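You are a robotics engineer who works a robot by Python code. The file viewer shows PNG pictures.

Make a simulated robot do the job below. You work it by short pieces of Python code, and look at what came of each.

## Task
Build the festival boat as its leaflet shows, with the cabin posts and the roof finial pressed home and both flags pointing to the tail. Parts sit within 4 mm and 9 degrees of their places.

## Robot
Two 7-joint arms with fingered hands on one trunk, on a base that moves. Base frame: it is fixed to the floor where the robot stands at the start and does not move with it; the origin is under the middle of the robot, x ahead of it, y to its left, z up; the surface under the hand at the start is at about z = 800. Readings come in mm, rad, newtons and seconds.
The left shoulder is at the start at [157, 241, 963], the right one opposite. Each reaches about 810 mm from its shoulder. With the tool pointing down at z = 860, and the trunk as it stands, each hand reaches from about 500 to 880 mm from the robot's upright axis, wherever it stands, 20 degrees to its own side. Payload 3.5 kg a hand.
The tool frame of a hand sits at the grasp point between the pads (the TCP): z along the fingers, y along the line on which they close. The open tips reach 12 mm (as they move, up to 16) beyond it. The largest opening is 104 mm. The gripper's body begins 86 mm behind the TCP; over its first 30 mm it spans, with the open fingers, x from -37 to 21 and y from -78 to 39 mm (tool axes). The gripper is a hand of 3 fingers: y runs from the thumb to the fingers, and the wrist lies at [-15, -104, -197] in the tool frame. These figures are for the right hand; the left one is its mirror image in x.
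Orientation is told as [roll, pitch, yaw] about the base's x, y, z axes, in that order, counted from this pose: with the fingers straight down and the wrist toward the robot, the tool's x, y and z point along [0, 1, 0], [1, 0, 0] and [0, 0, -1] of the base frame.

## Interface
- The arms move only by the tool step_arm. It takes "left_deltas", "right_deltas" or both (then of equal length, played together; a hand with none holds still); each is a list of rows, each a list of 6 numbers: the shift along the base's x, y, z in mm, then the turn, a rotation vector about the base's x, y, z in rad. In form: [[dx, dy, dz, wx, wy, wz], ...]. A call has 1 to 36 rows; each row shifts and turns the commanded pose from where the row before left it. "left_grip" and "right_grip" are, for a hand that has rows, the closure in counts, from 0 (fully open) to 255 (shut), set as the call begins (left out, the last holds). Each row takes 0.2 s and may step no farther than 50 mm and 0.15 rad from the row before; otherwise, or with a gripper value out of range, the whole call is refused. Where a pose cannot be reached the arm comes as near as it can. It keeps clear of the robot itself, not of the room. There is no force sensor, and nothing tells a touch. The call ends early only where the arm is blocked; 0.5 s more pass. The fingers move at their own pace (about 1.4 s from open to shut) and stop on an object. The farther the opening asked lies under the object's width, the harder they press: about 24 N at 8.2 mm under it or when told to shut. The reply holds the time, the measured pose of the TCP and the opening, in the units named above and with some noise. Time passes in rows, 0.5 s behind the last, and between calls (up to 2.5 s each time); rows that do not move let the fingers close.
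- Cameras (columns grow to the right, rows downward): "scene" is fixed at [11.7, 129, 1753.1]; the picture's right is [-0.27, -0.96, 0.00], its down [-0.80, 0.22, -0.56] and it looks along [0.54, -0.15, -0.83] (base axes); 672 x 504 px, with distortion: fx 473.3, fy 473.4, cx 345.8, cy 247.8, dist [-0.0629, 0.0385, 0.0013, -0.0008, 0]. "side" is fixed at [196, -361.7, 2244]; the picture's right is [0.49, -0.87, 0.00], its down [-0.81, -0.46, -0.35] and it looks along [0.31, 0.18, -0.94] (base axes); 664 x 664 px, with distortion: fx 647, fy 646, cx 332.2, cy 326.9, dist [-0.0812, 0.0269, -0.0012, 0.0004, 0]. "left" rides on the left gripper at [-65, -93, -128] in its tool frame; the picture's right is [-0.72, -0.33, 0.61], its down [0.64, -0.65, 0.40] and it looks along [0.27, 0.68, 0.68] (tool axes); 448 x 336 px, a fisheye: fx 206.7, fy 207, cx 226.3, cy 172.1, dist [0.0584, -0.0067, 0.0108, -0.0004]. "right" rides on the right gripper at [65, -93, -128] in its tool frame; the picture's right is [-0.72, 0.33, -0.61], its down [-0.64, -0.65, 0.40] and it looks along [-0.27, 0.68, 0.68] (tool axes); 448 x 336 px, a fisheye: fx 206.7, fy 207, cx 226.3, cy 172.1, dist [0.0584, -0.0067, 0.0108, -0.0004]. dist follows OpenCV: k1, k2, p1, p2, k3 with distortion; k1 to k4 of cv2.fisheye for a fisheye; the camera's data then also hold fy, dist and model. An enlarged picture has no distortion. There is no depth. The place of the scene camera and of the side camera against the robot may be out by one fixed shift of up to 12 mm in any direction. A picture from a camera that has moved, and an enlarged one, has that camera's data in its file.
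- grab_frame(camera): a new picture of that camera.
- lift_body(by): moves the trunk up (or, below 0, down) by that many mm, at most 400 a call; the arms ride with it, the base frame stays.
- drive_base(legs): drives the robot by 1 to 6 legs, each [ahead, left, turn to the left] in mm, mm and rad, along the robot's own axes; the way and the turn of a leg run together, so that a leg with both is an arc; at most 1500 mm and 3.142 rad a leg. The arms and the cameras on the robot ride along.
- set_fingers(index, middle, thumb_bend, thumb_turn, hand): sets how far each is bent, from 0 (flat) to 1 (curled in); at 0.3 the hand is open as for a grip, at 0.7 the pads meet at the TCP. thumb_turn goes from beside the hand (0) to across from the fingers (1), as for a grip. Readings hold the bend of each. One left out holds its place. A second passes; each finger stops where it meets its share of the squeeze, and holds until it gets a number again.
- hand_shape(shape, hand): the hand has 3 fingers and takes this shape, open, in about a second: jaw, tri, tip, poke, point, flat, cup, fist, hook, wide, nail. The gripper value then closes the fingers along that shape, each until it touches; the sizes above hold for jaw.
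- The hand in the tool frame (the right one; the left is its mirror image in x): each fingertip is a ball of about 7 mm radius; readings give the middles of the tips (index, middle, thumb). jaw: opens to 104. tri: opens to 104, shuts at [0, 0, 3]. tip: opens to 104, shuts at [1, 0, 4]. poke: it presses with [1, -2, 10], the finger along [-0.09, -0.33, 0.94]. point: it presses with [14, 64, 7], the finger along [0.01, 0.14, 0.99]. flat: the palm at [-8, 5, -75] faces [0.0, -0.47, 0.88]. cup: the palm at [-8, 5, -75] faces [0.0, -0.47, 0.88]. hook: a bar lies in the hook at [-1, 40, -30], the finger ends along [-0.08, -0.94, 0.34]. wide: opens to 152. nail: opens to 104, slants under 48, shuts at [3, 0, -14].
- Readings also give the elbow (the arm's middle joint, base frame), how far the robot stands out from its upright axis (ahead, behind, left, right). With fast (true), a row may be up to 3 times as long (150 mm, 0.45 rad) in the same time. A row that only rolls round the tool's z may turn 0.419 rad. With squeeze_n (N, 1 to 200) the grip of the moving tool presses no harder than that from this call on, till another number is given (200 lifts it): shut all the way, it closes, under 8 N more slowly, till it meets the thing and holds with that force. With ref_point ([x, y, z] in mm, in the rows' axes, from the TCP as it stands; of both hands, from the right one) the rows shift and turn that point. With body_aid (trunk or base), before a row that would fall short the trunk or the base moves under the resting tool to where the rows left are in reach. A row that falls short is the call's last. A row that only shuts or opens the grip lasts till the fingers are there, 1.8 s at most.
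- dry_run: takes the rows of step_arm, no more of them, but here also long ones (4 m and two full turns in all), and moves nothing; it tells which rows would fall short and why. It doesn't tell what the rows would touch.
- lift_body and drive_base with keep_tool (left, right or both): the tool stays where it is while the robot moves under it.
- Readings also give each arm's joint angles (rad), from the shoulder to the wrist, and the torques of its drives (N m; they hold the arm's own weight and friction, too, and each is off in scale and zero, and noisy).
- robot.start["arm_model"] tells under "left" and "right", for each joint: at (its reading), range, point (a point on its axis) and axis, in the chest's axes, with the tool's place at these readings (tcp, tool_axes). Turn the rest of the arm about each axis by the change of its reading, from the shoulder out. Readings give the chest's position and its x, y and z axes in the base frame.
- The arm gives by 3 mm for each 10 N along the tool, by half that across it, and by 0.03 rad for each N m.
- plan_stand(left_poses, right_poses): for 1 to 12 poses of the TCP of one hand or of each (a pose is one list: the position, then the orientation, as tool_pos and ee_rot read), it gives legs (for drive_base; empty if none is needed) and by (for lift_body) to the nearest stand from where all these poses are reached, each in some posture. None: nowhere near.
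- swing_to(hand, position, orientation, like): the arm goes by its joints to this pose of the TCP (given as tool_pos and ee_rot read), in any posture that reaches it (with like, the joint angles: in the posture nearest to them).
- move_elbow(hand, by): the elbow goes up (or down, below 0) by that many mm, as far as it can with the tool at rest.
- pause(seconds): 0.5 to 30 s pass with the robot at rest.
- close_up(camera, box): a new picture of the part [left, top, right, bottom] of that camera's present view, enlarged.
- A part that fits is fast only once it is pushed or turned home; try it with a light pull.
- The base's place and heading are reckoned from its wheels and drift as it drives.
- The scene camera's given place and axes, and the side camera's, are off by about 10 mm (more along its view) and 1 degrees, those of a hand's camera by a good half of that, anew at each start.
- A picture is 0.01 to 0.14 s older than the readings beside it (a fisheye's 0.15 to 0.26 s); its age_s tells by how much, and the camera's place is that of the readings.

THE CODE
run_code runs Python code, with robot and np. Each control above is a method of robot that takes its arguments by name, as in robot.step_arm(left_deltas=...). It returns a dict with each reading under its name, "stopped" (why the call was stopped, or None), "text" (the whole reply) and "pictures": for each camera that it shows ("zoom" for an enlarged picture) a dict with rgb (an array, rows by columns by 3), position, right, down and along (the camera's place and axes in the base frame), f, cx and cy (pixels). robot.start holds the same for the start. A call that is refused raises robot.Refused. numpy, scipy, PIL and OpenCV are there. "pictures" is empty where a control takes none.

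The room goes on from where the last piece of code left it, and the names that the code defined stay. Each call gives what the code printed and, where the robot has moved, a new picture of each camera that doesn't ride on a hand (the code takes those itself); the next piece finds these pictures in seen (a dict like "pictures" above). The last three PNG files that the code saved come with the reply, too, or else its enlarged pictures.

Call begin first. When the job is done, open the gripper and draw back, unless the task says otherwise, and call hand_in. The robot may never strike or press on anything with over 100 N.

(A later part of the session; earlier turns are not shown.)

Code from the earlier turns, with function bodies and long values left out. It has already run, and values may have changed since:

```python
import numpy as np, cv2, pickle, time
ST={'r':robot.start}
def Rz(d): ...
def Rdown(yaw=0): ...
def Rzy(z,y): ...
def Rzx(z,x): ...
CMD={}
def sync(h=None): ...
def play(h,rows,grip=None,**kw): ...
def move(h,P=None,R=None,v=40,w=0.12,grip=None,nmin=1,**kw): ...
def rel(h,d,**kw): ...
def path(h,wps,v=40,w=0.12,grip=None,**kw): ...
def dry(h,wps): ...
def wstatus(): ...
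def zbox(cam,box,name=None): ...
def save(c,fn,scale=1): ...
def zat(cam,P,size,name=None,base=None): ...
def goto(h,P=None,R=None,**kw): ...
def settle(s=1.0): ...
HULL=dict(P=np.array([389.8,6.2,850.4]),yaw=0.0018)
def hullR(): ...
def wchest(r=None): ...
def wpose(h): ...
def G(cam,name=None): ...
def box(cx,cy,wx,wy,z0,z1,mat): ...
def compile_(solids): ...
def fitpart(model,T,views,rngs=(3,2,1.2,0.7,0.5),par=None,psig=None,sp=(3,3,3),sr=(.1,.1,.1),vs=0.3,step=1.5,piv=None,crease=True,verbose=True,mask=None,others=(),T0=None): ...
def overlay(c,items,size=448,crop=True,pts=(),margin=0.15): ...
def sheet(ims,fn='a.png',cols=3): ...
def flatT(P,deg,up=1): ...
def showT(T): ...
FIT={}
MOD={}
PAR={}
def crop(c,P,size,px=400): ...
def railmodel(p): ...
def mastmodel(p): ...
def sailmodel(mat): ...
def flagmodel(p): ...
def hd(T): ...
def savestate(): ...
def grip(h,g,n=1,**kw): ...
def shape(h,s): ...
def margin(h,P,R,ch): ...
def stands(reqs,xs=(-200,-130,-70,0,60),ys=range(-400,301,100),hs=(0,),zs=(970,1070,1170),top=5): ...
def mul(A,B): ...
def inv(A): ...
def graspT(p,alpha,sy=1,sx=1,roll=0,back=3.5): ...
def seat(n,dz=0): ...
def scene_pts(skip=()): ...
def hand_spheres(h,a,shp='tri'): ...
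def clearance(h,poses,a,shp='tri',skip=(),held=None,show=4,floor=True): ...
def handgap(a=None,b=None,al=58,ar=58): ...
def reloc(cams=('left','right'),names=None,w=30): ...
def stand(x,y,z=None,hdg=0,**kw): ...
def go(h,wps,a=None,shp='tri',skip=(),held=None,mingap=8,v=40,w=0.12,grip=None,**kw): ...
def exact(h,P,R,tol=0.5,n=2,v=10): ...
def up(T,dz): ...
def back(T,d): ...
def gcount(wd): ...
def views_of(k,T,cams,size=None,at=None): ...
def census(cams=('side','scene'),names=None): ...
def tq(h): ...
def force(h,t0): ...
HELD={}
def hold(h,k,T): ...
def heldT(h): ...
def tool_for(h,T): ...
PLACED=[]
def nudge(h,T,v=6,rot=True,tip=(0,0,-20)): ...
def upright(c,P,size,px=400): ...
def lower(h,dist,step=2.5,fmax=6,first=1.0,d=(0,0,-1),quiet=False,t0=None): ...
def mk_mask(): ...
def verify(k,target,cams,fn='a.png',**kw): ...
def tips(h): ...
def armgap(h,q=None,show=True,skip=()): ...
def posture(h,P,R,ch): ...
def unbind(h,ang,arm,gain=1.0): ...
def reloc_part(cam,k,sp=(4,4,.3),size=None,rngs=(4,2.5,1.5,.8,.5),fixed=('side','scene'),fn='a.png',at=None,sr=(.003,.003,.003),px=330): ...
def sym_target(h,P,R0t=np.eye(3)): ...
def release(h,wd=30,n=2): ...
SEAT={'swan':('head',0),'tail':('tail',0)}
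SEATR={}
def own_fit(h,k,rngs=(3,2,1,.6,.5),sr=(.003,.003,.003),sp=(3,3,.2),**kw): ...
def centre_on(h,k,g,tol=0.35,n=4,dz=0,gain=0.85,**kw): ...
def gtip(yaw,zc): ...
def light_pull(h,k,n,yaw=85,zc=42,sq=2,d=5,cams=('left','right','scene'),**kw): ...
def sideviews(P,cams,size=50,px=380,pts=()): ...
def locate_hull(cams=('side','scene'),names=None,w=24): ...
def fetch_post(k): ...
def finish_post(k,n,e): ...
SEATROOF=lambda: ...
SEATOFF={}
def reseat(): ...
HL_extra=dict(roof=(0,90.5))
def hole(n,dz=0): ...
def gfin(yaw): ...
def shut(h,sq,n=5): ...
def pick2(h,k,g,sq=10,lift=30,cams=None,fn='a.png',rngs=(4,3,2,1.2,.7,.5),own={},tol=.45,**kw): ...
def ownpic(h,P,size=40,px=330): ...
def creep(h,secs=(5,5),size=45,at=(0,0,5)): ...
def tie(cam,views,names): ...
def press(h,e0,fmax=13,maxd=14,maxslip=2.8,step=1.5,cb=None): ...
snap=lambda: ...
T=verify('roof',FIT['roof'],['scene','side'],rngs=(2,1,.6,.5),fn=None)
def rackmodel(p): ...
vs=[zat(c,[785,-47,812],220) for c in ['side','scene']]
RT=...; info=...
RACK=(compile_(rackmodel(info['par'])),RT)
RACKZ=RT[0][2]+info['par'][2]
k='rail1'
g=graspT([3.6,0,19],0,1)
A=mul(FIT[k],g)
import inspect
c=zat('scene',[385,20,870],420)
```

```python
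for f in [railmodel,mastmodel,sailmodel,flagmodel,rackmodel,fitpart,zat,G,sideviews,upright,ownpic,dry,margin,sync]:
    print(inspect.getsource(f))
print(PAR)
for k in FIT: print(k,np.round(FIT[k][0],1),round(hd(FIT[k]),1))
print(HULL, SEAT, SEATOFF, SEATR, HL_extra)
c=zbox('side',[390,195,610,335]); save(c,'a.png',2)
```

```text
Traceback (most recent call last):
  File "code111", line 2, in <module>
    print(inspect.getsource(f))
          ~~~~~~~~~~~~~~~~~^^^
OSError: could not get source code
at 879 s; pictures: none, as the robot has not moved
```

```python
miss=[]
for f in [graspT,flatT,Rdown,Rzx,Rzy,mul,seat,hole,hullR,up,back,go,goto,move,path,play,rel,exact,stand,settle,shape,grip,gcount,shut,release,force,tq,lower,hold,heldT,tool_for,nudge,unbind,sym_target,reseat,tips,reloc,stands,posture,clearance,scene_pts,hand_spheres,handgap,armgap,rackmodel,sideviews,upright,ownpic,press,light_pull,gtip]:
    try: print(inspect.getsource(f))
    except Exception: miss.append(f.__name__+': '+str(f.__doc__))
print(miss)
```

```text
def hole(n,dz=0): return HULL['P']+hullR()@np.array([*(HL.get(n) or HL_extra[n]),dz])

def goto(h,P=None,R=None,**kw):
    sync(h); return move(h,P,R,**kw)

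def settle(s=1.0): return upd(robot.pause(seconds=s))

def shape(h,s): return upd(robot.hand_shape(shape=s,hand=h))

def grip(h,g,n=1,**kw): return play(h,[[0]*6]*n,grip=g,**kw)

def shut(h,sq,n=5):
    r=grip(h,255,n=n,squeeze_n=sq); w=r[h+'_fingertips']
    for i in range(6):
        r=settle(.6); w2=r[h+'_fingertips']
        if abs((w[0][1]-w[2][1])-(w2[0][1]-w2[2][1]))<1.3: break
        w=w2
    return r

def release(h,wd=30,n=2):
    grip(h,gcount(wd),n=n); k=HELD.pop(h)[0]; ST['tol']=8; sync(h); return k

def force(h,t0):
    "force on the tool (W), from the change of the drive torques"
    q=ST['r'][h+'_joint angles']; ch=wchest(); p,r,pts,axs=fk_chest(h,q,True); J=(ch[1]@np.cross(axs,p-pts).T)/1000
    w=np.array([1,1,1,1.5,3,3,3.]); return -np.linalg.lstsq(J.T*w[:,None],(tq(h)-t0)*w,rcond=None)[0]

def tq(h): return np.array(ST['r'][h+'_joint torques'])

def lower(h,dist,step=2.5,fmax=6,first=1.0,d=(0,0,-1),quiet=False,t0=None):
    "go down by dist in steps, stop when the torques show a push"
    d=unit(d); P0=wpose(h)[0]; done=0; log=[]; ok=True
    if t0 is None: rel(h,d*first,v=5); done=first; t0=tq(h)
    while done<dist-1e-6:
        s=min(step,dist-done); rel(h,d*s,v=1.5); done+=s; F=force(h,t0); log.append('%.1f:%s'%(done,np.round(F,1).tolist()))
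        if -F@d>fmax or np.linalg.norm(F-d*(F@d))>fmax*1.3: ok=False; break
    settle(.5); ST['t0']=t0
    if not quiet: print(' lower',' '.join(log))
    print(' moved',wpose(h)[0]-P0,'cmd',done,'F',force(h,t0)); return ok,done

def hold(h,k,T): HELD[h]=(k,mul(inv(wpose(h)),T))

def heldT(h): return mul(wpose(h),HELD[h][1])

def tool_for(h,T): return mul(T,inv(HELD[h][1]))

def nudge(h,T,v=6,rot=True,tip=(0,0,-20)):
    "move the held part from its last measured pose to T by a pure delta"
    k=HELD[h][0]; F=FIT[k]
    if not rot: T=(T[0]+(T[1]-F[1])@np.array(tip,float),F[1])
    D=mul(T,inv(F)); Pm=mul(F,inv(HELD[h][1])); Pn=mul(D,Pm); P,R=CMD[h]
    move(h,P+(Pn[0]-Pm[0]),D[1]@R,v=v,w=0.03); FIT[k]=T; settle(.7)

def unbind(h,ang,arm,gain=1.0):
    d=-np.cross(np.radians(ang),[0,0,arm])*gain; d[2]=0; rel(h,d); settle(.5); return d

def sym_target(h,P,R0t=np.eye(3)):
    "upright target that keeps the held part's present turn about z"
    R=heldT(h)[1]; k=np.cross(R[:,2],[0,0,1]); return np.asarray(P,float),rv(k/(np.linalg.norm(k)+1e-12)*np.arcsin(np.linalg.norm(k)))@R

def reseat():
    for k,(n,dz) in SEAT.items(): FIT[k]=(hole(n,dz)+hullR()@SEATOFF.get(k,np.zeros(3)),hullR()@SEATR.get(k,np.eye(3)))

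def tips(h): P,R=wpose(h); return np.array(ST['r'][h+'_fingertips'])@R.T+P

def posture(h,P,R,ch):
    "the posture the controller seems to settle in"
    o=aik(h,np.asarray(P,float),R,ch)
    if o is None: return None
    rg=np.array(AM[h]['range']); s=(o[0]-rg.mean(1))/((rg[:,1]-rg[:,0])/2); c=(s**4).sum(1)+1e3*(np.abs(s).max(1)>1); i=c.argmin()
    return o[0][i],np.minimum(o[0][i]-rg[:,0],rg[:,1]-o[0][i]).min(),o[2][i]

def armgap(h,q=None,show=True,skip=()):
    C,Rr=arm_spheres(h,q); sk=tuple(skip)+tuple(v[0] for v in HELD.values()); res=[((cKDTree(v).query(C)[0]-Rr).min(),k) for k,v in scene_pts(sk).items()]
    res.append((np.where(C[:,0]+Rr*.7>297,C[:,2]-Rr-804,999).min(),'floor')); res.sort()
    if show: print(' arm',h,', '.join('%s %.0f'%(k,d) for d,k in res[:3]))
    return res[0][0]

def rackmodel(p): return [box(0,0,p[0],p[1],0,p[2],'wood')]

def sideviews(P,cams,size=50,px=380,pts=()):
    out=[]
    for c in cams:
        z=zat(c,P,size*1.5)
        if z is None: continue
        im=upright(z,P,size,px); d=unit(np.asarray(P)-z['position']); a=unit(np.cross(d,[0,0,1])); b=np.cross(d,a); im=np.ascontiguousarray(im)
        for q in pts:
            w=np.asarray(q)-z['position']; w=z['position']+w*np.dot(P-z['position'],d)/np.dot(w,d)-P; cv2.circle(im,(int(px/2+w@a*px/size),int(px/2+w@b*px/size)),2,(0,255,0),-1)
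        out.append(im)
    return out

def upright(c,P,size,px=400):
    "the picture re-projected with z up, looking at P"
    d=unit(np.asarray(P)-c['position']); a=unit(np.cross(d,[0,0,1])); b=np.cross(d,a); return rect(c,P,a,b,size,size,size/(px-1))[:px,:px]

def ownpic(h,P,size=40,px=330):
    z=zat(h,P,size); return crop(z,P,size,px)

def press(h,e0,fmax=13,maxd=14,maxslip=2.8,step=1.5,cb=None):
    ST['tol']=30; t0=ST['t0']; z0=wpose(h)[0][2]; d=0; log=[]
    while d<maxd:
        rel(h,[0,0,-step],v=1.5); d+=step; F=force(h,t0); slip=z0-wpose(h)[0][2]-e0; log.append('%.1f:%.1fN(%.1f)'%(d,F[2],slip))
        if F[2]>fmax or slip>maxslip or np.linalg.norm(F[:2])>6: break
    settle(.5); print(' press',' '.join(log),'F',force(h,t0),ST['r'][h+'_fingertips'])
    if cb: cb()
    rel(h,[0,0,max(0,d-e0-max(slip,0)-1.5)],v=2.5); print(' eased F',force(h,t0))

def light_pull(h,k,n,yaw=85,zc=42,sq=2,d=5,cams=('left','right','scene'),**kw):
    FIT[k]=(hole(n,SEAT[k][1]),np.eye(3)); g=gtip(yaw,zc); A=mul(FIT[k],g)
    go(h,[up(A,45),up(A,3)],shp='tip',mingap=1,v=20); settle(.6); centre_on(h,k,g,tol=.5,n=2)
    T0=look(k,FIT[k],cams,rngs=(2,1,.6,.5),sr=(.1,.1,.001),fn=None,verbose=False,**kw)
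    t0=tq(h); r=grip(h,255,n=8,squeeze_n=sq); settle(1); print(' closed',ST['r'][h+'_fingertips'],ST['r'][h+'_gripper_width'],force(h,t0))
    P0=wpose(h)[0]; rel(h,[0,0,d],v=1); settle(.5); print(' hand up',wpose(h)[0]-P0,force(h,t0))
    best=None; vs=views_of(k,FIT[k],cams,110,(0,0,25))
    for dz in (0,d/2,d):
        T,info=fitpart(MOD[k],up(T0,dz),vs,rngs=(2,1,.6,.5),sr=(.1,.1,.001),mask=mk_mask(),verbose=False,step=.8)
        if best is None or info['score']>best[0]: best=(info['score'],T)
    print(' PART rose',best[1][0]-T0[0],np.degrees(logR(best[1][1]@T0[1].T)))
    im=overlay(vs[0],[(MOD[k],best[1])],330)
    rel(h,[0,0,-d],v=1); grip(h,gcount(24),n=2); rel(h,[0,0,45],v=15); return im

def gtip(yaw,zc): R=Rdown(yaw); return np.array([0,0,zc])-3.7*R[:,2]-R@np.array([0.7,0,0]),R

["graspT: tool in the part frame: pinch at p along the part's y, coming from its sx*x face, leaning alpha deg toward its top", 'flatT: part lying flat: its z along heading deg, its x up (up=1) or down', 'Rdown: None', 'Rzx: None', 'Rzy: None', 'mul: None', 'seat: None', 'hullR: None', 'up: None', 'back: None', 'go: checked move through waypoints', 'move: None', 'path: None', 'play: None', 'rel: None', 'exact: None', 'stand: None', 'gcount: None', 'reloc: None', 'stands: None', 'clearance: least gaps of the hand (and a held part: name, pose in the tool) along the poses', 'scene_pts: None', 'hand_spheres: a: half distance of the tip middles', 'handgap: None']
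at 879 s; pictures: none, as the robot has not moved
```

```python
print(PAR)
for k in FIT: print(k,np.round(FIT[k][0],1),round(hd(FIT[k]),1))
print(HULL, SEAT, SEATOFF, SEATR, HL_extra)
c=zbox('side',[390,195,610,335]); save(c,'a.png',2)
```

```text
{'swan': array([ 11.45,  19.99,   1.23,   1.72, -15.65,   0.01,  13.91,  -0.02,   4.01,  17.96,   3.1 ,  33.9 ,   7.21,  50.06,   5.29,  63.86,  -3.74,  72.86, -13.7 ,
        73.67, -23.64,  65.64, -16.57,  56.12,  -8.46,  53.86,  -7.53,  48.34, -14.96,  32.9 , -19.69,  15.58]), 'tail': array([ 11.57,  19.92,   1.29,   1.71, -13.69,   0.  ,  15.72,   0.  ,  25.71,  13.84,  35.87,  34.19,  37.75,  55.93,  29.83,  55.81,  10.94,  36.63,  -4.48,
        16.93]), 'rail1': array([67.35,  6.69,  3.85, 15.98, 21.81, 12.04,  1.22,  1.88]), 'mastL': array([202.62,  34.64,  11.42,   7.77,  20.23,   1.08,   1.86]), 'mastS': array([142.66,  33.99,  11.54,   7.87,  20.06,   1.14,   1.53]), 'orange': array([59.54, 37.88, 32.89,  2.4 , 13.82,  9.19]), 'pink1': array([49.76, 32.66, 26.74,  2.49, 13.73,  8.93]), 'pink2': array([49.81, 32.69, 26.72,  2.5 , 13.74,  8.95]), 'y1': array([39.79, 26.69, 18.79,  2.38, 13.65,  9.14]), 'y2': array([39.77, 26.72, 18.86,  2.37, 13.78,  8.98]), 'flag1': array([13.63, 20.  , 22.57,  2.8 ,  1.13, 21.7 , 37.31, 11.62]), 'roof': array([59.81, 77.21,  7.56, 34.98, 38.97, 14.23, 25.68, 27.97, 21.14, 16.6 , 17.09, 28.11,  2.47, 36.59]), 'finial': array([ 5.31,  8.64,  4.76,  8.77,  6.4 ,  7.92, 10.33,  3.64, 14.68,  3.5 , 16.21,  5.92, 25.14]), 'post0': array([ 5.97, 52.03,  2.96,  9.98]), 'post1': array([ 5.96, 52.03,  2.94,  9.97]), 'post2': array([ 5.89, 51.98,  2.93,  9.95]), 'post3': array([ 5.9 , 52.06,  2.94,  9.98])}
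swan [ 387.1 -130.3  850.1] 0.0
tail [375.5 179.4 850.1] 0.0
rail1 [ 614.8 -153.2  808.5] 84.8
mastL [540.9  15.4 810.5] -83.9
mastS [ 510.4 -347.4  811.3] 94.7
orange [736.2 -69.7 811.7] -150.9
pink1 [643.6 -10.2 811.5] 124.1
pink2 [ 775.8 -172.6  811.6] -57.8
y1 [712.4  28.9 811.3] -29.1
y2 [ 697.9 -202.2  811.4] 69.5
flag1 [522.8 -49.4 811.4] -179.4
rail2 [ 812.9 -317.9  808.7] 0.3
flag2 [ 765.6 -308.   811.5] -0.8
roof [377.3 109.8 903.8] 0.0
finial [377.3 109.8 930.4] 0.0
post0 [399.1  83.3 850.1] 0.0
post1 [359.1  81.8 850.1] 0.0
post2 [397.1 138.2 850.1] 0.0
post3 [357.1 136.7 850.1] 0.0
{'P': array([381.5 ,  19.55, 850.07]), 'yaw': np.float64(0.03758850278035924)} {'swan': ('head', 0), 'tail': ('tail', 0), 'post0': ('p3', 0), 'post1': ('p4', 0), 'post2': ('p1', 0), 'post3': ('p2', 0), 'roof': ('roof', 52.2), 'finial': ('fin', 80.30000000000001)} {'roof': array([-0.79, -0.15,  1.5 ])} {} {'roof': (0, 90.5), 'fin': (np.float64(-0.785091108481696), np.float64(90.3508168830842))}
at 879 s; pictures: a.png
```

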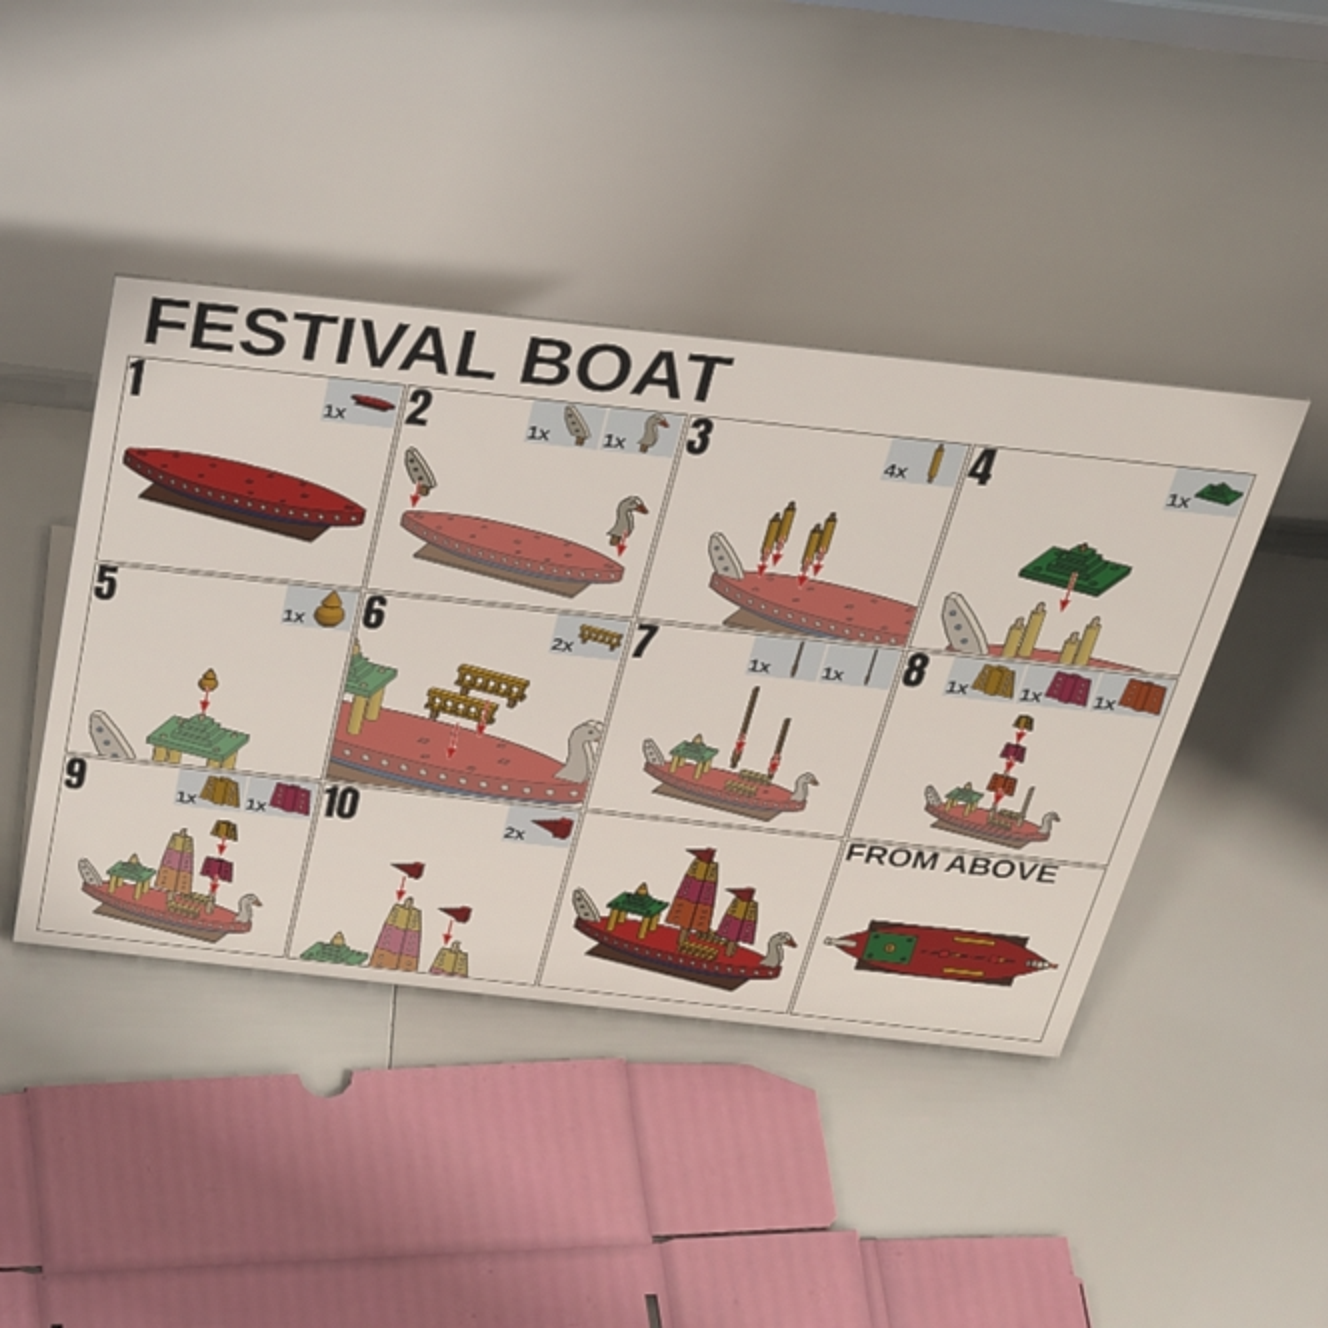

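```python
h='right'; k='rail1'
grip(h,gcount(76),n=2); settle(.6); print(ST['r']['right_fingertips'],ST['r']['right_gripper_width'])
z=zat(h,FIT[k][0]+FIT[k][1]@[0,0,5],110); 
sheet([overlay(z,[(MOD[k],FIT[k])],600),crop(z,FIT[k][0]+FIT[k][1]@[0,0,5],90,600)],cols=2)
print(MOD[k].keys() if isinstance(MOD[k],dict) else type(MOD[k]))
print(RACK[1], list(scene_pts().keys()))
g45=graspT([0,0,19],45,1)
for y in range(-150,30,10):
    T=flatT([785.1,y,RACKZ+3.7],90); A=mul(T,g45)
    print(y,end=' '); clearance('left',[A],46,'tip',skip=('rail1','rail2'))
```

```text
[[-0.6, 45.0, 4.1], [-9.7, -3.6, -47.3], [-0.5, -45.4, 2.8]] 74.5
dict_keys(['V', 'E', 'M', 'T', 'N'])
(array([785.09, -47.5 , 804.41]), array([[ 1.  , -0.03, -0.  ],
       [ 0.03,  1.  ,  0.  ],
       [ 0.  , -0.  ,  1.  ]])) ['swan', 'tail', 'rail1', 'mastL', 'mastS', 'orange', 'pink1', 'pink2', 'y1', 'y2', 'flag1', 'rail2', 'flag2', 'roof', 'finial', 'post0', 'post1', 'post2', 'post3', 'hull', 'rim', 'leaflet', 'rack', 'wall', 'shelf']
-150  gaps: floor 11.8 (thumb @0), orange 13.1 (thumb @0), rack 14.0 (middle @0), rim 15.4 (index @0)
-140  gaps: orange 7.4 (thumb @0), floor 11.8 (thumb @0), rack 14.0 (middle @0), rim 15.4 (index @0)
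-130  gaps: orange 3.5 (thumb @0), floor 11.8 (thumb @0), rack 14.0 (middle @0), rim 15.4 (index @0)
-120  gaps: orange 3.4 (thumb @0), floor 11.8 (thumb @0), rack 14.0 (middle @0), rim 15.4 (index @0)
-110  gaps: orange 3.4 (thumb @0), floor 11.8 (thumb @0), rack 14.0 (middle @0), rim 15.4 (index @0)
-100  gaps: orange -0.9 (thumb @0), floor 11.8 (thumb @0), rack 14.0 (middle @0), rim 15.4 (index @0)
-90  gaps: orange -1.6 (thumb @0), floor 11.8 (thumb @0), rack 14.1 (middle @0), rim 15.4 (index @0)
-80  gaps: orange 1.1 (thumb @0), floor 11.8 (thumb @0), rack 14.0 (middle @0), rim 15.4 (index @0)
-70  gaps: orange 7.8 (thumb @0), floor 11.8 (thumb @0), rack 14.1 (middle @0), rim 15.4 (index @0)
-60  gaps: floor 11.8 (thumb @0), orange 12.4 (thumb @0), rack 14.0 (middle @0), rim 15.4 (index @0)
-50  gaps: floor 11.8 (thumb @0), rack 14.0 (middle @0), rim 15.4 (index @0), y1 16.7 (thumb @0)
-40  gaps: y1 10.1 (thumb @0), floor 11.8 (thumb @0), rack 14.1 (middle @0), rim 15.4 (index @0)
-30  gaps: y1 4.5 (thumb @0), floor 11.8 (thumb @0), rack 14.0 (middle @0), rim 15.4 (index @0)
-20  gaps: y1 0.6 (thumb @0), floor 11.8 (thumb @0), rack 14.0 (middle @0), rim 15.4 (index @0)
-10  gaps: y1 -1.9 (thumb @0), floor 11.8 (thumb @0), rack 14.0 (middle @0), rim 15.4 (index @0)
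0  gaps: y1 -1.9 (thumb @0), floor 11.8 (thumb @0), rim 15.4 (index @0), rack 15.8 (middle @0)
10  gaps: y1 1.1 (thumb @0), floor 11.8 (thumb @0), rim 15.4 (index @0), rack 21.0 (middle @0)
20  gaps: y1 3.6 (thumb @0), rim 10.2 (thumb @0), floor 11.8 (thumb @0), rack 25.5 (thumb @0)
at 880 s; pictures: scene, side, a.png
```

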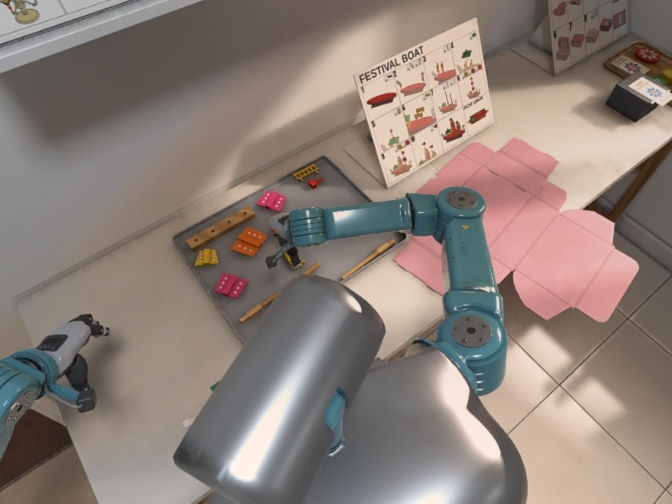

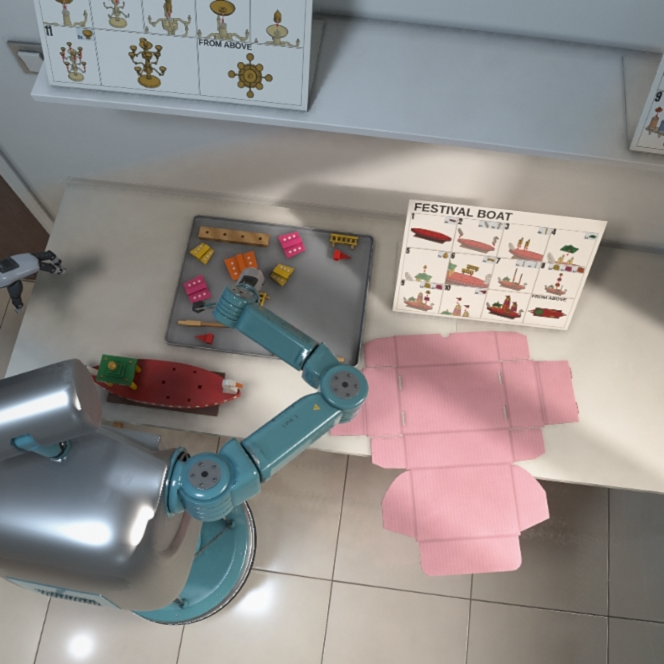

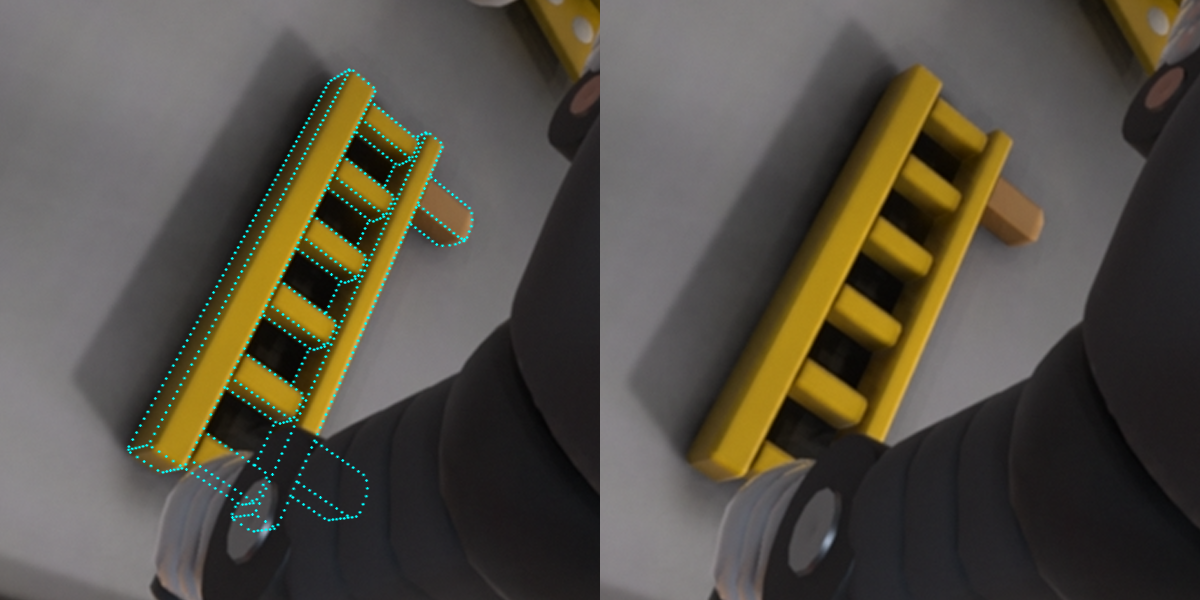

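```python
def touchdown(h,k,g,tol=.6,touch=2.0,maxdown=7,own={},pre=8):
    A=mul(FIT[k],g); goto(h,*up(A,pre),v=8); settle(.6); centre_on(h,k,g,tol=tol,n=3,gain=.75,dz=4,**own)
    rel(h,[0,0,-1]); t0=tq(h); d=1; log=[]
    while d<maxdown:
        rel(h,[0,0,-0.75]); d+=.75; F=force(h,t0); log.append('%.1f'%F[2])
        if F[2]>touch: break
    settle(.5); T0=own_fit(h,k,**own); print(' touch',log,'off',wpose(h)[0]-mul(T0,g)[0],'tips z',tips(h)[:,2]-804.4,'F',force(h,t0)); ST['t0']=t0
    return T0
g=graspT([3.6,0,19],0,1); A=mul(FIT[k],g); print(A[0],wpose(h)[0])
clearance(h,[up(A,10),A],45.2,'tip',skip=(k,))
T0=touchdown(h,k,g)
print(mul(inv(T0),(tips(h)[0],np.eye(3)))[0],mul(inv(T0),(tips(h)[2],np.eye(3)))[0])
z=zat(h,FIT[k][0]+FIT[k][1]@[0,0,5],110); sheet([overlay(z,[(MOD[k],T0)],600,pts=tips(h)),crop(z,FIT[k][0]+FIT[k][1]@[0,0,5],90,600)],cols=2)
```

```text
[ 616.5  -134.29  815.6 ] [ 617.04 -133.92  845.28]
 gaps: floor 0.3 (index @1), mastL 2.7 (thumb @1), y2 26.6 (index @1), orange 27.2 (index @1)
  centre [ 1.48 -0.67 -3.84] tool axes [-0.55  1.51  3.85]
  centre [ 0.2   0.25 -1.48] tool axes [0.26 0.16 1.48]
  centre [ 0.17  0.2  -0.36] tool axes [0.21 0.15 0.36]
 touch ['-1.1', '-0.1', '0.4', '-0.5', '0.9', '-0.1', '2.9'] off [ 0.15  0.47 -0.74] tips z [ 6.51 57.66  8.02] F [1.09 0.16 2.32]
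[ 2.43 45.12 18.81] [  3.98 -46.08  20.18]
at 888 s; pictures: scene, side, a.png
```

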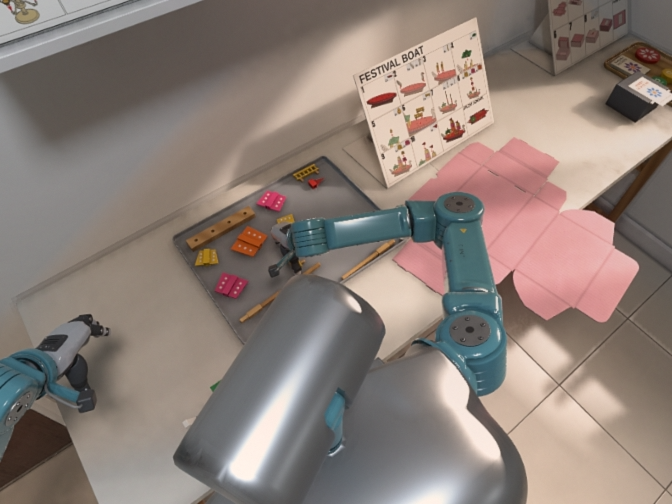

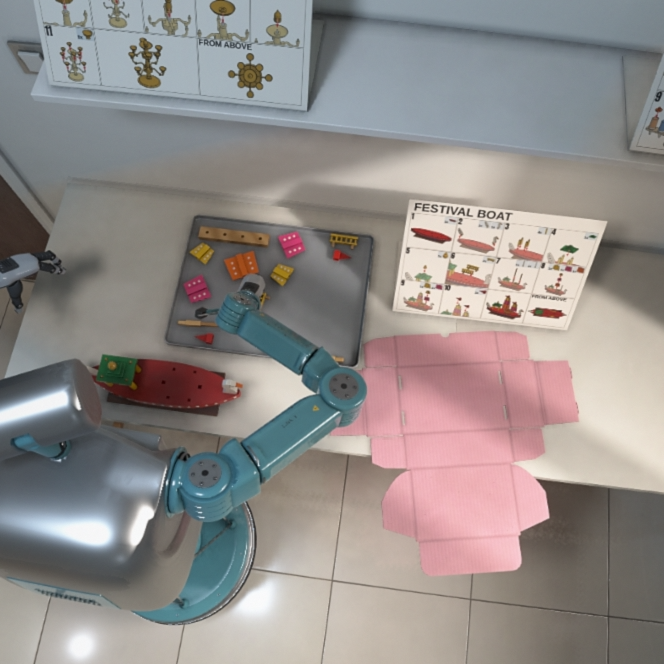

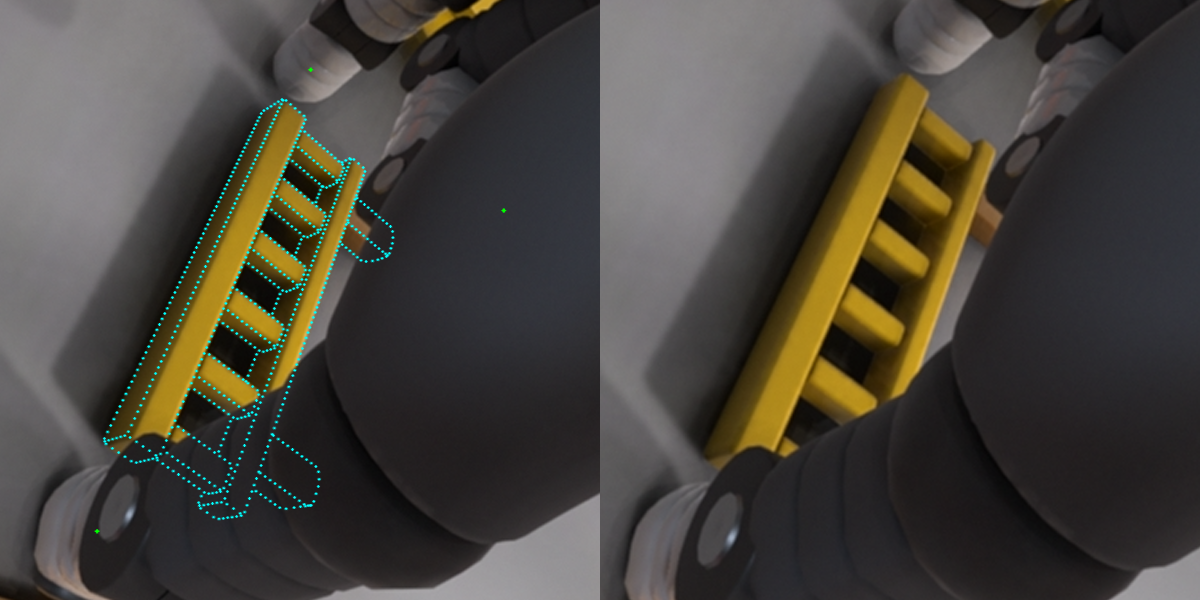

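```python
r=shut(h,4); print(r['right_fingertips'],r['right_gripper_width'],force(h,ST['t0']))
Pc=FIT[k][0]+FIT[k][1]@[0,0,10]
ims=[ownpic(h,Pc,90,400)]
T1=own_fit(h,k); g2=mul(inv(T1),wpose(h)); print('moved',T1[0]-T0[0]); 
rel(h,[0,0,6],v=3); settle(.5); print(ST['r']['right_fingertips'])
def infit(h,k,T,**kw):
    vs=views_of(k,T,[h]); T2,info=fitpart(MOD[k],T,vs,rngs=(3,2,1,.6,.5),mask=mk_mask(),verbose=False,vs=.01,**kw)
    tp=[mul(inv(T2),(t,np.eye(3)))[0] for t in tips(h)]
    print(' t %.1f'%ST['r']['t'] if 't' in ST['r'] else '', 'P',T2[0],'x',T2[1][:,0],'tips in part',tp[0],tp[2],'%d/%d'%(info['inl'][0],info['nvis'][0]),ST['r'][h+'_gripper_width'])
    return T2,overlay(vs[0],[(MOD[k],T2)],400)
T=mul(wpose(h),inv(g2))
for i in range(4):
    T,im=infit(h,k,T); ims.append(im); settle(3)
T,im=infit(h,k,T); ims.append(im)
sheet(ims)
```

```text
[[0.6, 38.2, 4.0], [-9.1, -3.0, -55.5], [-0.3, -41.2, 1.0]] 61.8 [0.38 0.9  2.1 ]
moved [-0.95 -0.15  0.04]
[[-0.9, 39.4, 4.8], [-9.1, -3.0, -55.5], [0.1, -39.5, 2.6]]
 P [ 613.88 -154.45  812.74] x [ 0.01 -0.04  1.  ] tips in part [ 1.17 40.81 18.13] [  1.86 -38.11  19.54] 252/329 61.9
 P [ 613.93 -154.48  812.85] x [ 0.01 -0.05  1.  ] tips in part [ 0.98 40.89 18.1 ] [  1.78 -38.03  19.54] 244/328 61.9
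 P [ 613.93 -154.53  812.84] x [ 0.   -0.04  1.  ] tips in part [ 1.   40.88 18.11] [  1.81 -38.04  19.56] 243/327 61.9
 P [ 613.94 -154.53  812.83] x [ 0.   -0.05  1.  ] tips in part [ 0.99 40.88 18.1 ] [  1.83 -38.04  19.57] 243/328 61.9
 P [ 614.24 -154.75  813.09] x [ 0.01 -0.04  1.  ] tips in part [ 1.33 39.35 18.66] [  2.16 -38.31  18.49] 241/316 61.9
at 904 s; pictures: scene, side, a.png
```

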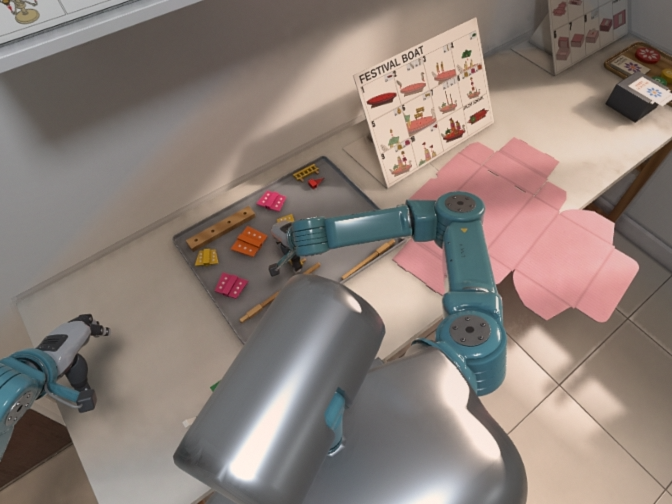

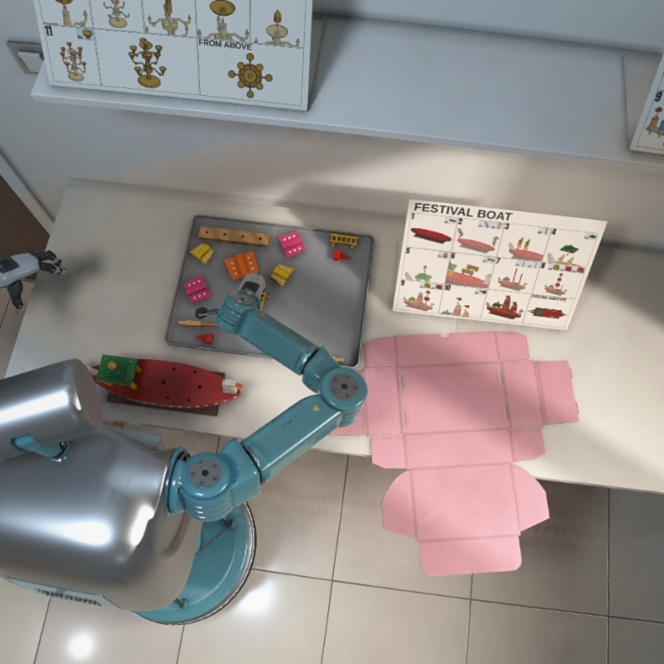

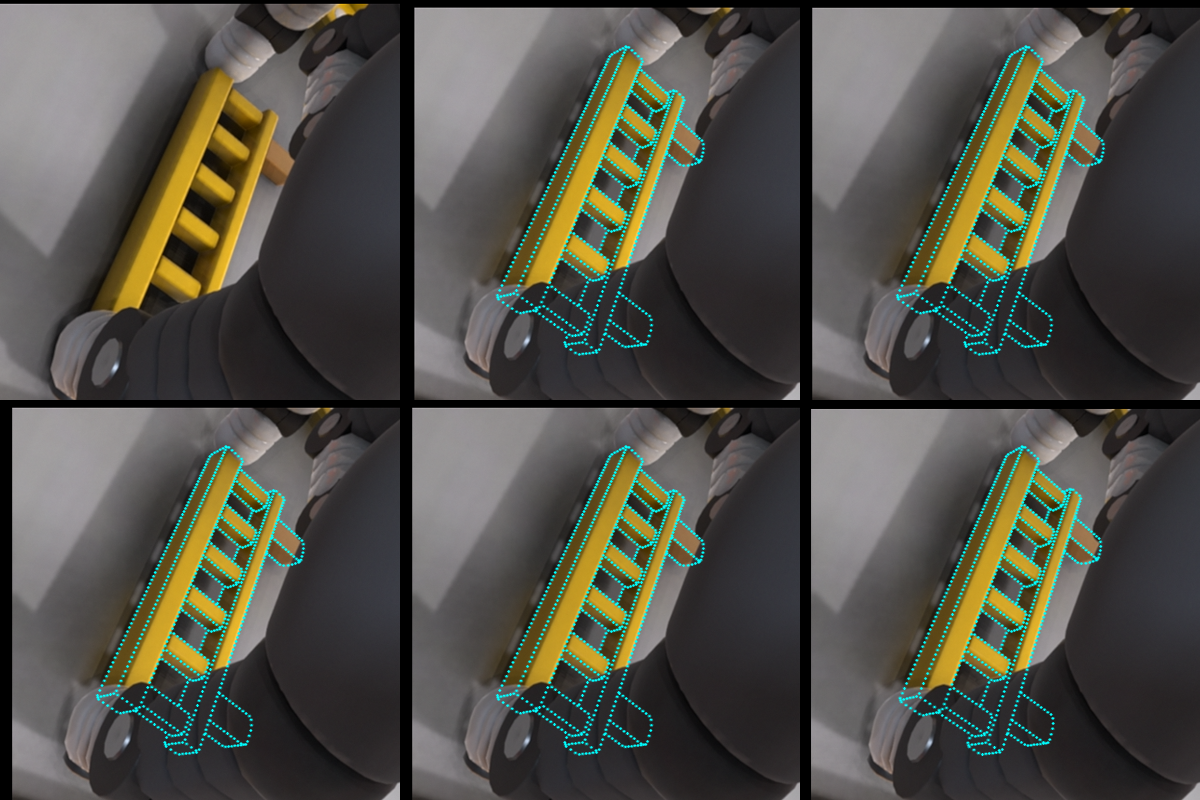

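```python
hold(h,k,T); FIT[k]=T
Tt=flatT([785.3,-55,RACKZ+3.9],91.7); A=tool_for(h,Tt); P,R=wpose(h)
go(h,[(P+[0,0,32],R),up(A,22)],a=40,shp='tip',held=HELD[h],mingap=2,v=30); settle(.7)
T,im=infit(h,k,heldT(h)); hold(h,k,T); FIT[k]=T
vs=views_of(k,T,['side','scene'])
sheet([im]+[overlay(v,[(MOD[k],T),RACK],400) for v in vs])
```

```text
gaps: floor 3.3 (thumb @0), mastL 8.7 (thumb @0), rack 20.4 (index @8)
 P [782.2  -53.86 843.99] x [ 0.01 -0.02  1.  ] tips in part [ 1.31 39.51 18.68] [  2.24 -38.24  17.43] 245/333 61.3
at 906 s; pictures: scene, side, a.png
```

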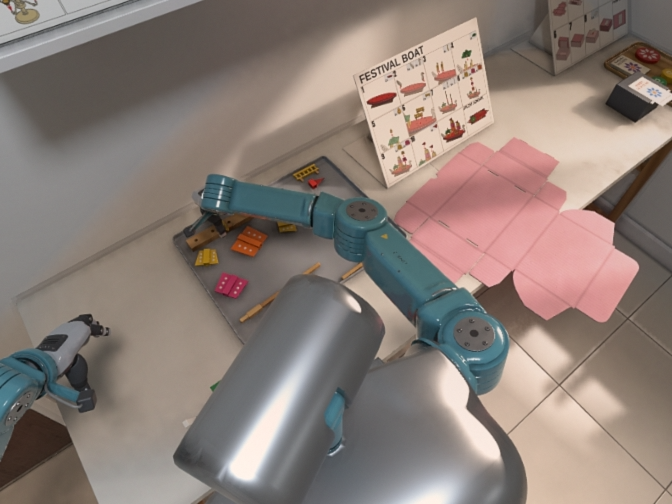

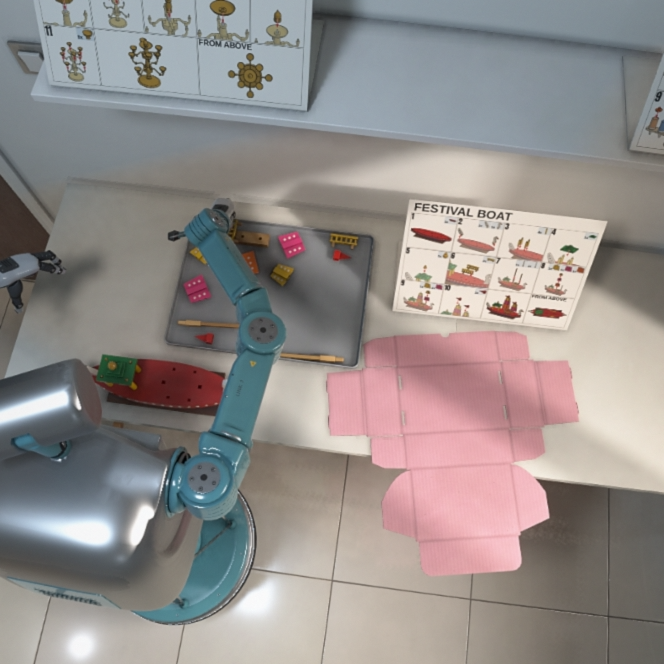

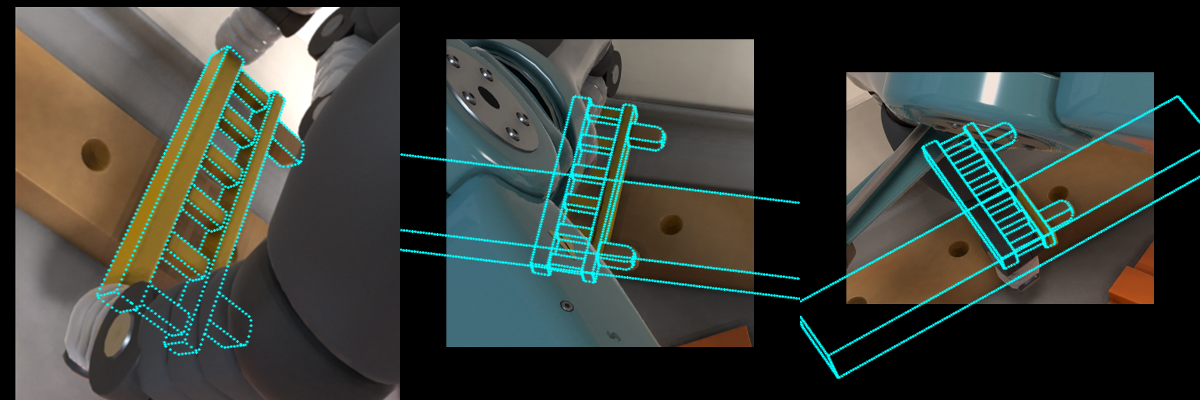

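```python
nudge(h,up(Tt,5),v=5,tip=(0,0,10)); print(heldT(h)[0])
ok,d=lower(h,7.5,step=.75,fmax=2.5)
T,im=infit(h,k,heldT(h)); hold(h,k,T); FIT[k]=T
sheet([im])
```

```text
[787.17 -55.13 830.87]
 lower 1.8:[0.2, 0.0, -0.0] 2.5:[0.7, 0.2, -0.9] 3.2:[-0.1, 0.1, 0.1] 4.0:[0.6, 0.3, -0.1] 4.8:[0.9, 0.3, -0.3] 5.5:[0.9, 0.6, 0.4] 6.2:[1.2, 0.5, 0.8] 7.0:[-0.0, -0.2, 2.2] 7.5:[0.2, 0.0, 1.8]
 moved [ 1.09  0.14 -7.13] cmd 7.5 F [0.54 0.31 1.7 ]
 P [788.64 -55.68 825.38] x [ 0.01 -0.01  1.  ] tips in part [ 0.38 39.95 19.29] [ -0.39 -38.39  19.82] 225/316 61.4
at 913 s; pictures: scene, side, a.png
```

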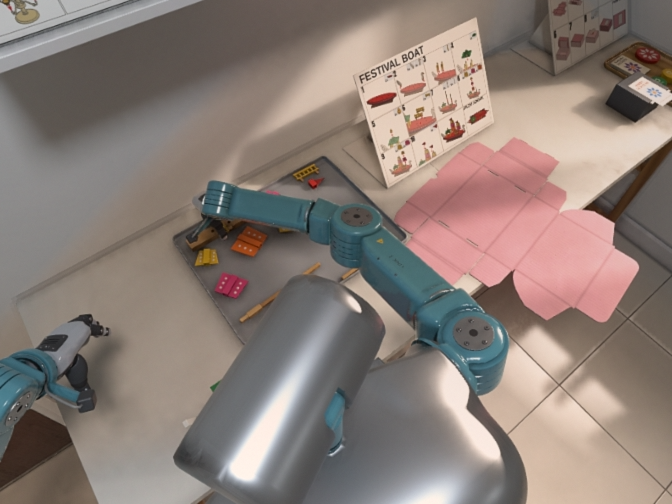

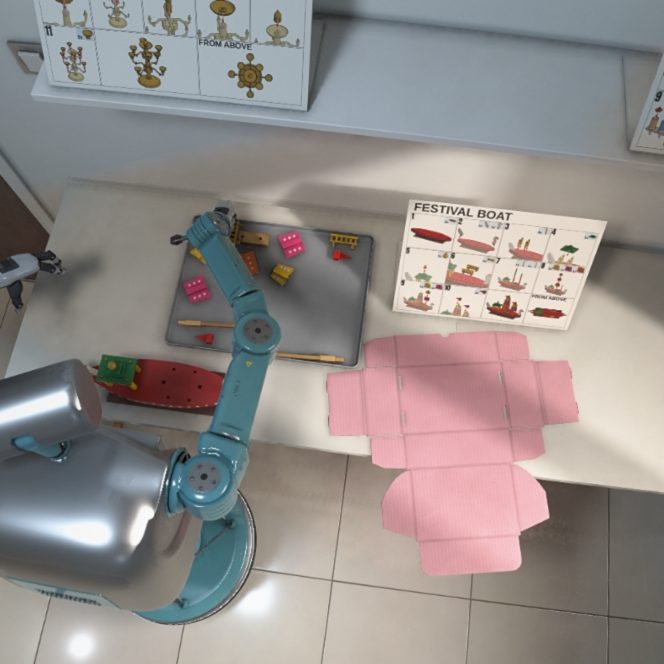

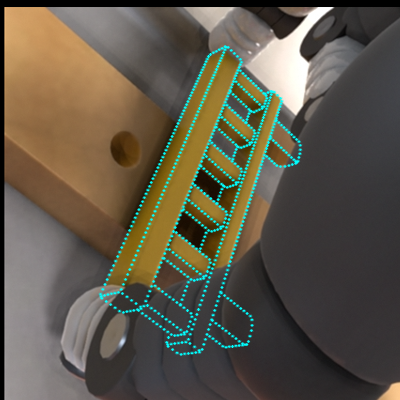

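```python
rel(h,[0,0,.7]); release(h,78,n=4); settle(.5); rel(h,[0,0,45],v=10); settle(.5)
FIT[k]=flatT([*FIT[k][0][:2],RACKZ+4],hd(FIT[k]))
k='rail2'; g=graspT([3.3,0,19],0,-1); A=mul(FIT[k],g); print(A, )
T2=flatT([785.3,-108,RACKZ+3.9],-88.3); B=mul(T2,g)
ch=wchest(); print(margin(h,*A,ch),margin(h,*B,ch))
clearance(h,[up(A,20),A],46,'tip',skip=(k,)); clearance(h,[up(B,20),B],46,'tip',skip=(k,),held=(k,inv(g)))
print(dry(h,[up(A,60),A,up(A,35),up(B,22),B]))
stands([(h,*A),(h,*B)],xs=(20,55,80),ys=range(-200,101,50),zs=(1040,1110))
```

```text
(array([ 831.85, -317.8 ,  815.59]), array([[-1.  , -0.01,  0.01],
       [-0.01,  1.  , -0.  ],
       [-0.01, -0.  , -1.  ]]))
-9 0.6609088550293422
 gaps: floor 0.1 (index @1), wall 2.3 (palm @1), rim 12.2 (thumb @1), leaflet 44.6 (cam @0)
 gaps: rack 0.5 (part @1), orange 8.8 (part @1), floor 15.2 (index @1), rim 17.3 (index @1)
right hand would fall short: row 1, 2, 3, 4, 5, 6 (row 1: the arm is stretched; short by 18.0 mm and 0.105 rad; another posture of the arm reaches the last pose; with body_aid the robot looks for a place from which the rows are in reach)
right fingertips at the last pose, as now bent (base frame): [[821.0, 200.0, 828.0], [779.0, 171.0, 878.0], [736.0, 162.0, 829.0]]
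at 918 s; pictures: scene, side
```

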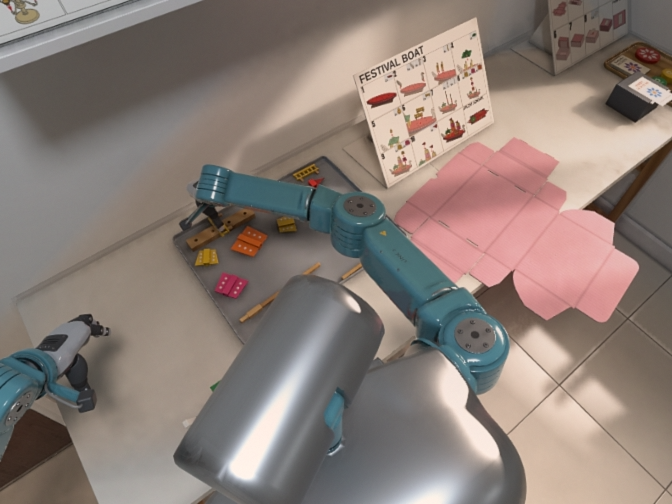

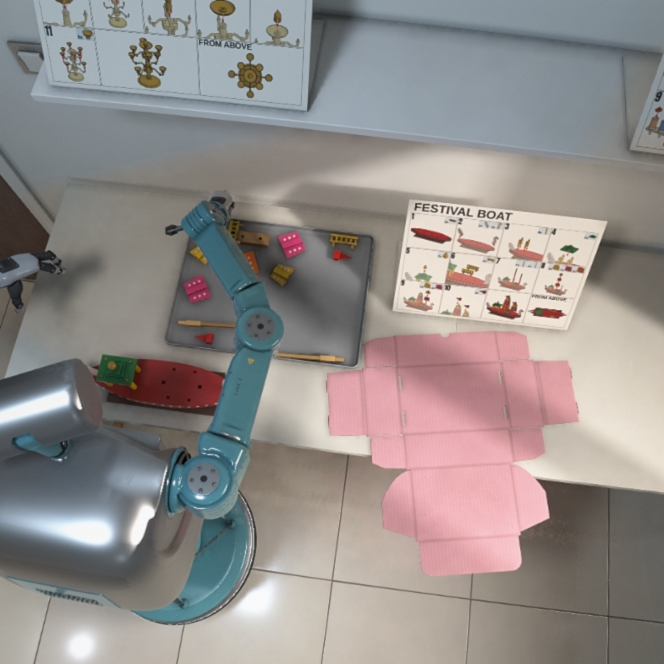

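```python
for al in (-15,-25,-35):
    g=graspT([3.3,0,19],al,-1); A=mul(FIT[k],g); B=mul(T2,g)
    print(al,'margins here',margin(h,*A,ch),margin(h,*B,ch))
    clearance(h,[up(A,20),A],46,'tip',skip=(k,)); clearance(h,[up(B,20),B],46,'tip',skip=(k,),held=(k,inv(g)))
    print(stands([(h,*A),(h,*B),(h,*up(A,50))],xs=(20,55),ys=range(-200,101,50),zs=(1040,1110)))
```

```text
-15 margins here -9 0.6147350044548082
 gaps: floor 0.0 (index @1), leaflet 2.7 (palm @0), rim 12.3 (thumb @1), flag2 43.8 (index @1)
 gaps: rack 0.5 (part @1), orange 8.8 (part @1), floor 15.1 (index @1), rim 17.2 (index @1)
[(-9.0, 20, -200, 0, 1040), (-9.0, 20, -200, 0, 1110), (-9.0, 20, -150, 0, 1040), (-9.0, 20, -150, 0, 1110), (-9.0, 20, -100, 0, 1040)]
-25 margins here -9 0.5461122904830443
 gaps: leaflet -15.0 (palm @0), floor -0.0 (index @1), rim 12.4 (thumb @1), flag2 38.6 (middle @1)
 gaps: rack 0.5 (part @1), orange 8.8 (part @1), floor 15.0 (index @1), rim 17.2 (index @1)
[(-9.0, 20, -200, 0, 1040), (-9.0, 20, -200, 0, 1110), (-9.0, 20, -150, 0, 1040), (-9.0, 20, -150, 0, 1110), (-9.0, 20, -100, 0, 1040)]
-35 margins here -9 0.4403982299929733
 gaps: leaflet -17.5 (palm @1), floor -0.0 (index @1), rim 12.5 (thumb @1), flag2 32.7 (middle @1)
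 gaps: rack 0.5 (part @1), orange 8.8 (part @1), floor 15.0 (index @1), rim 17.1 (index @1)
[(0.26, 55, -50, 0, 1040), (0.08, 55, 0, 0, 1040), (-9.0, 20, -200, 0, 1040), (-9.0, 20, -200, 0, 1110), (-9.0, 20, -150, 0, 1040)]
at 918 s; pictures: none, as the robot has not moved
```

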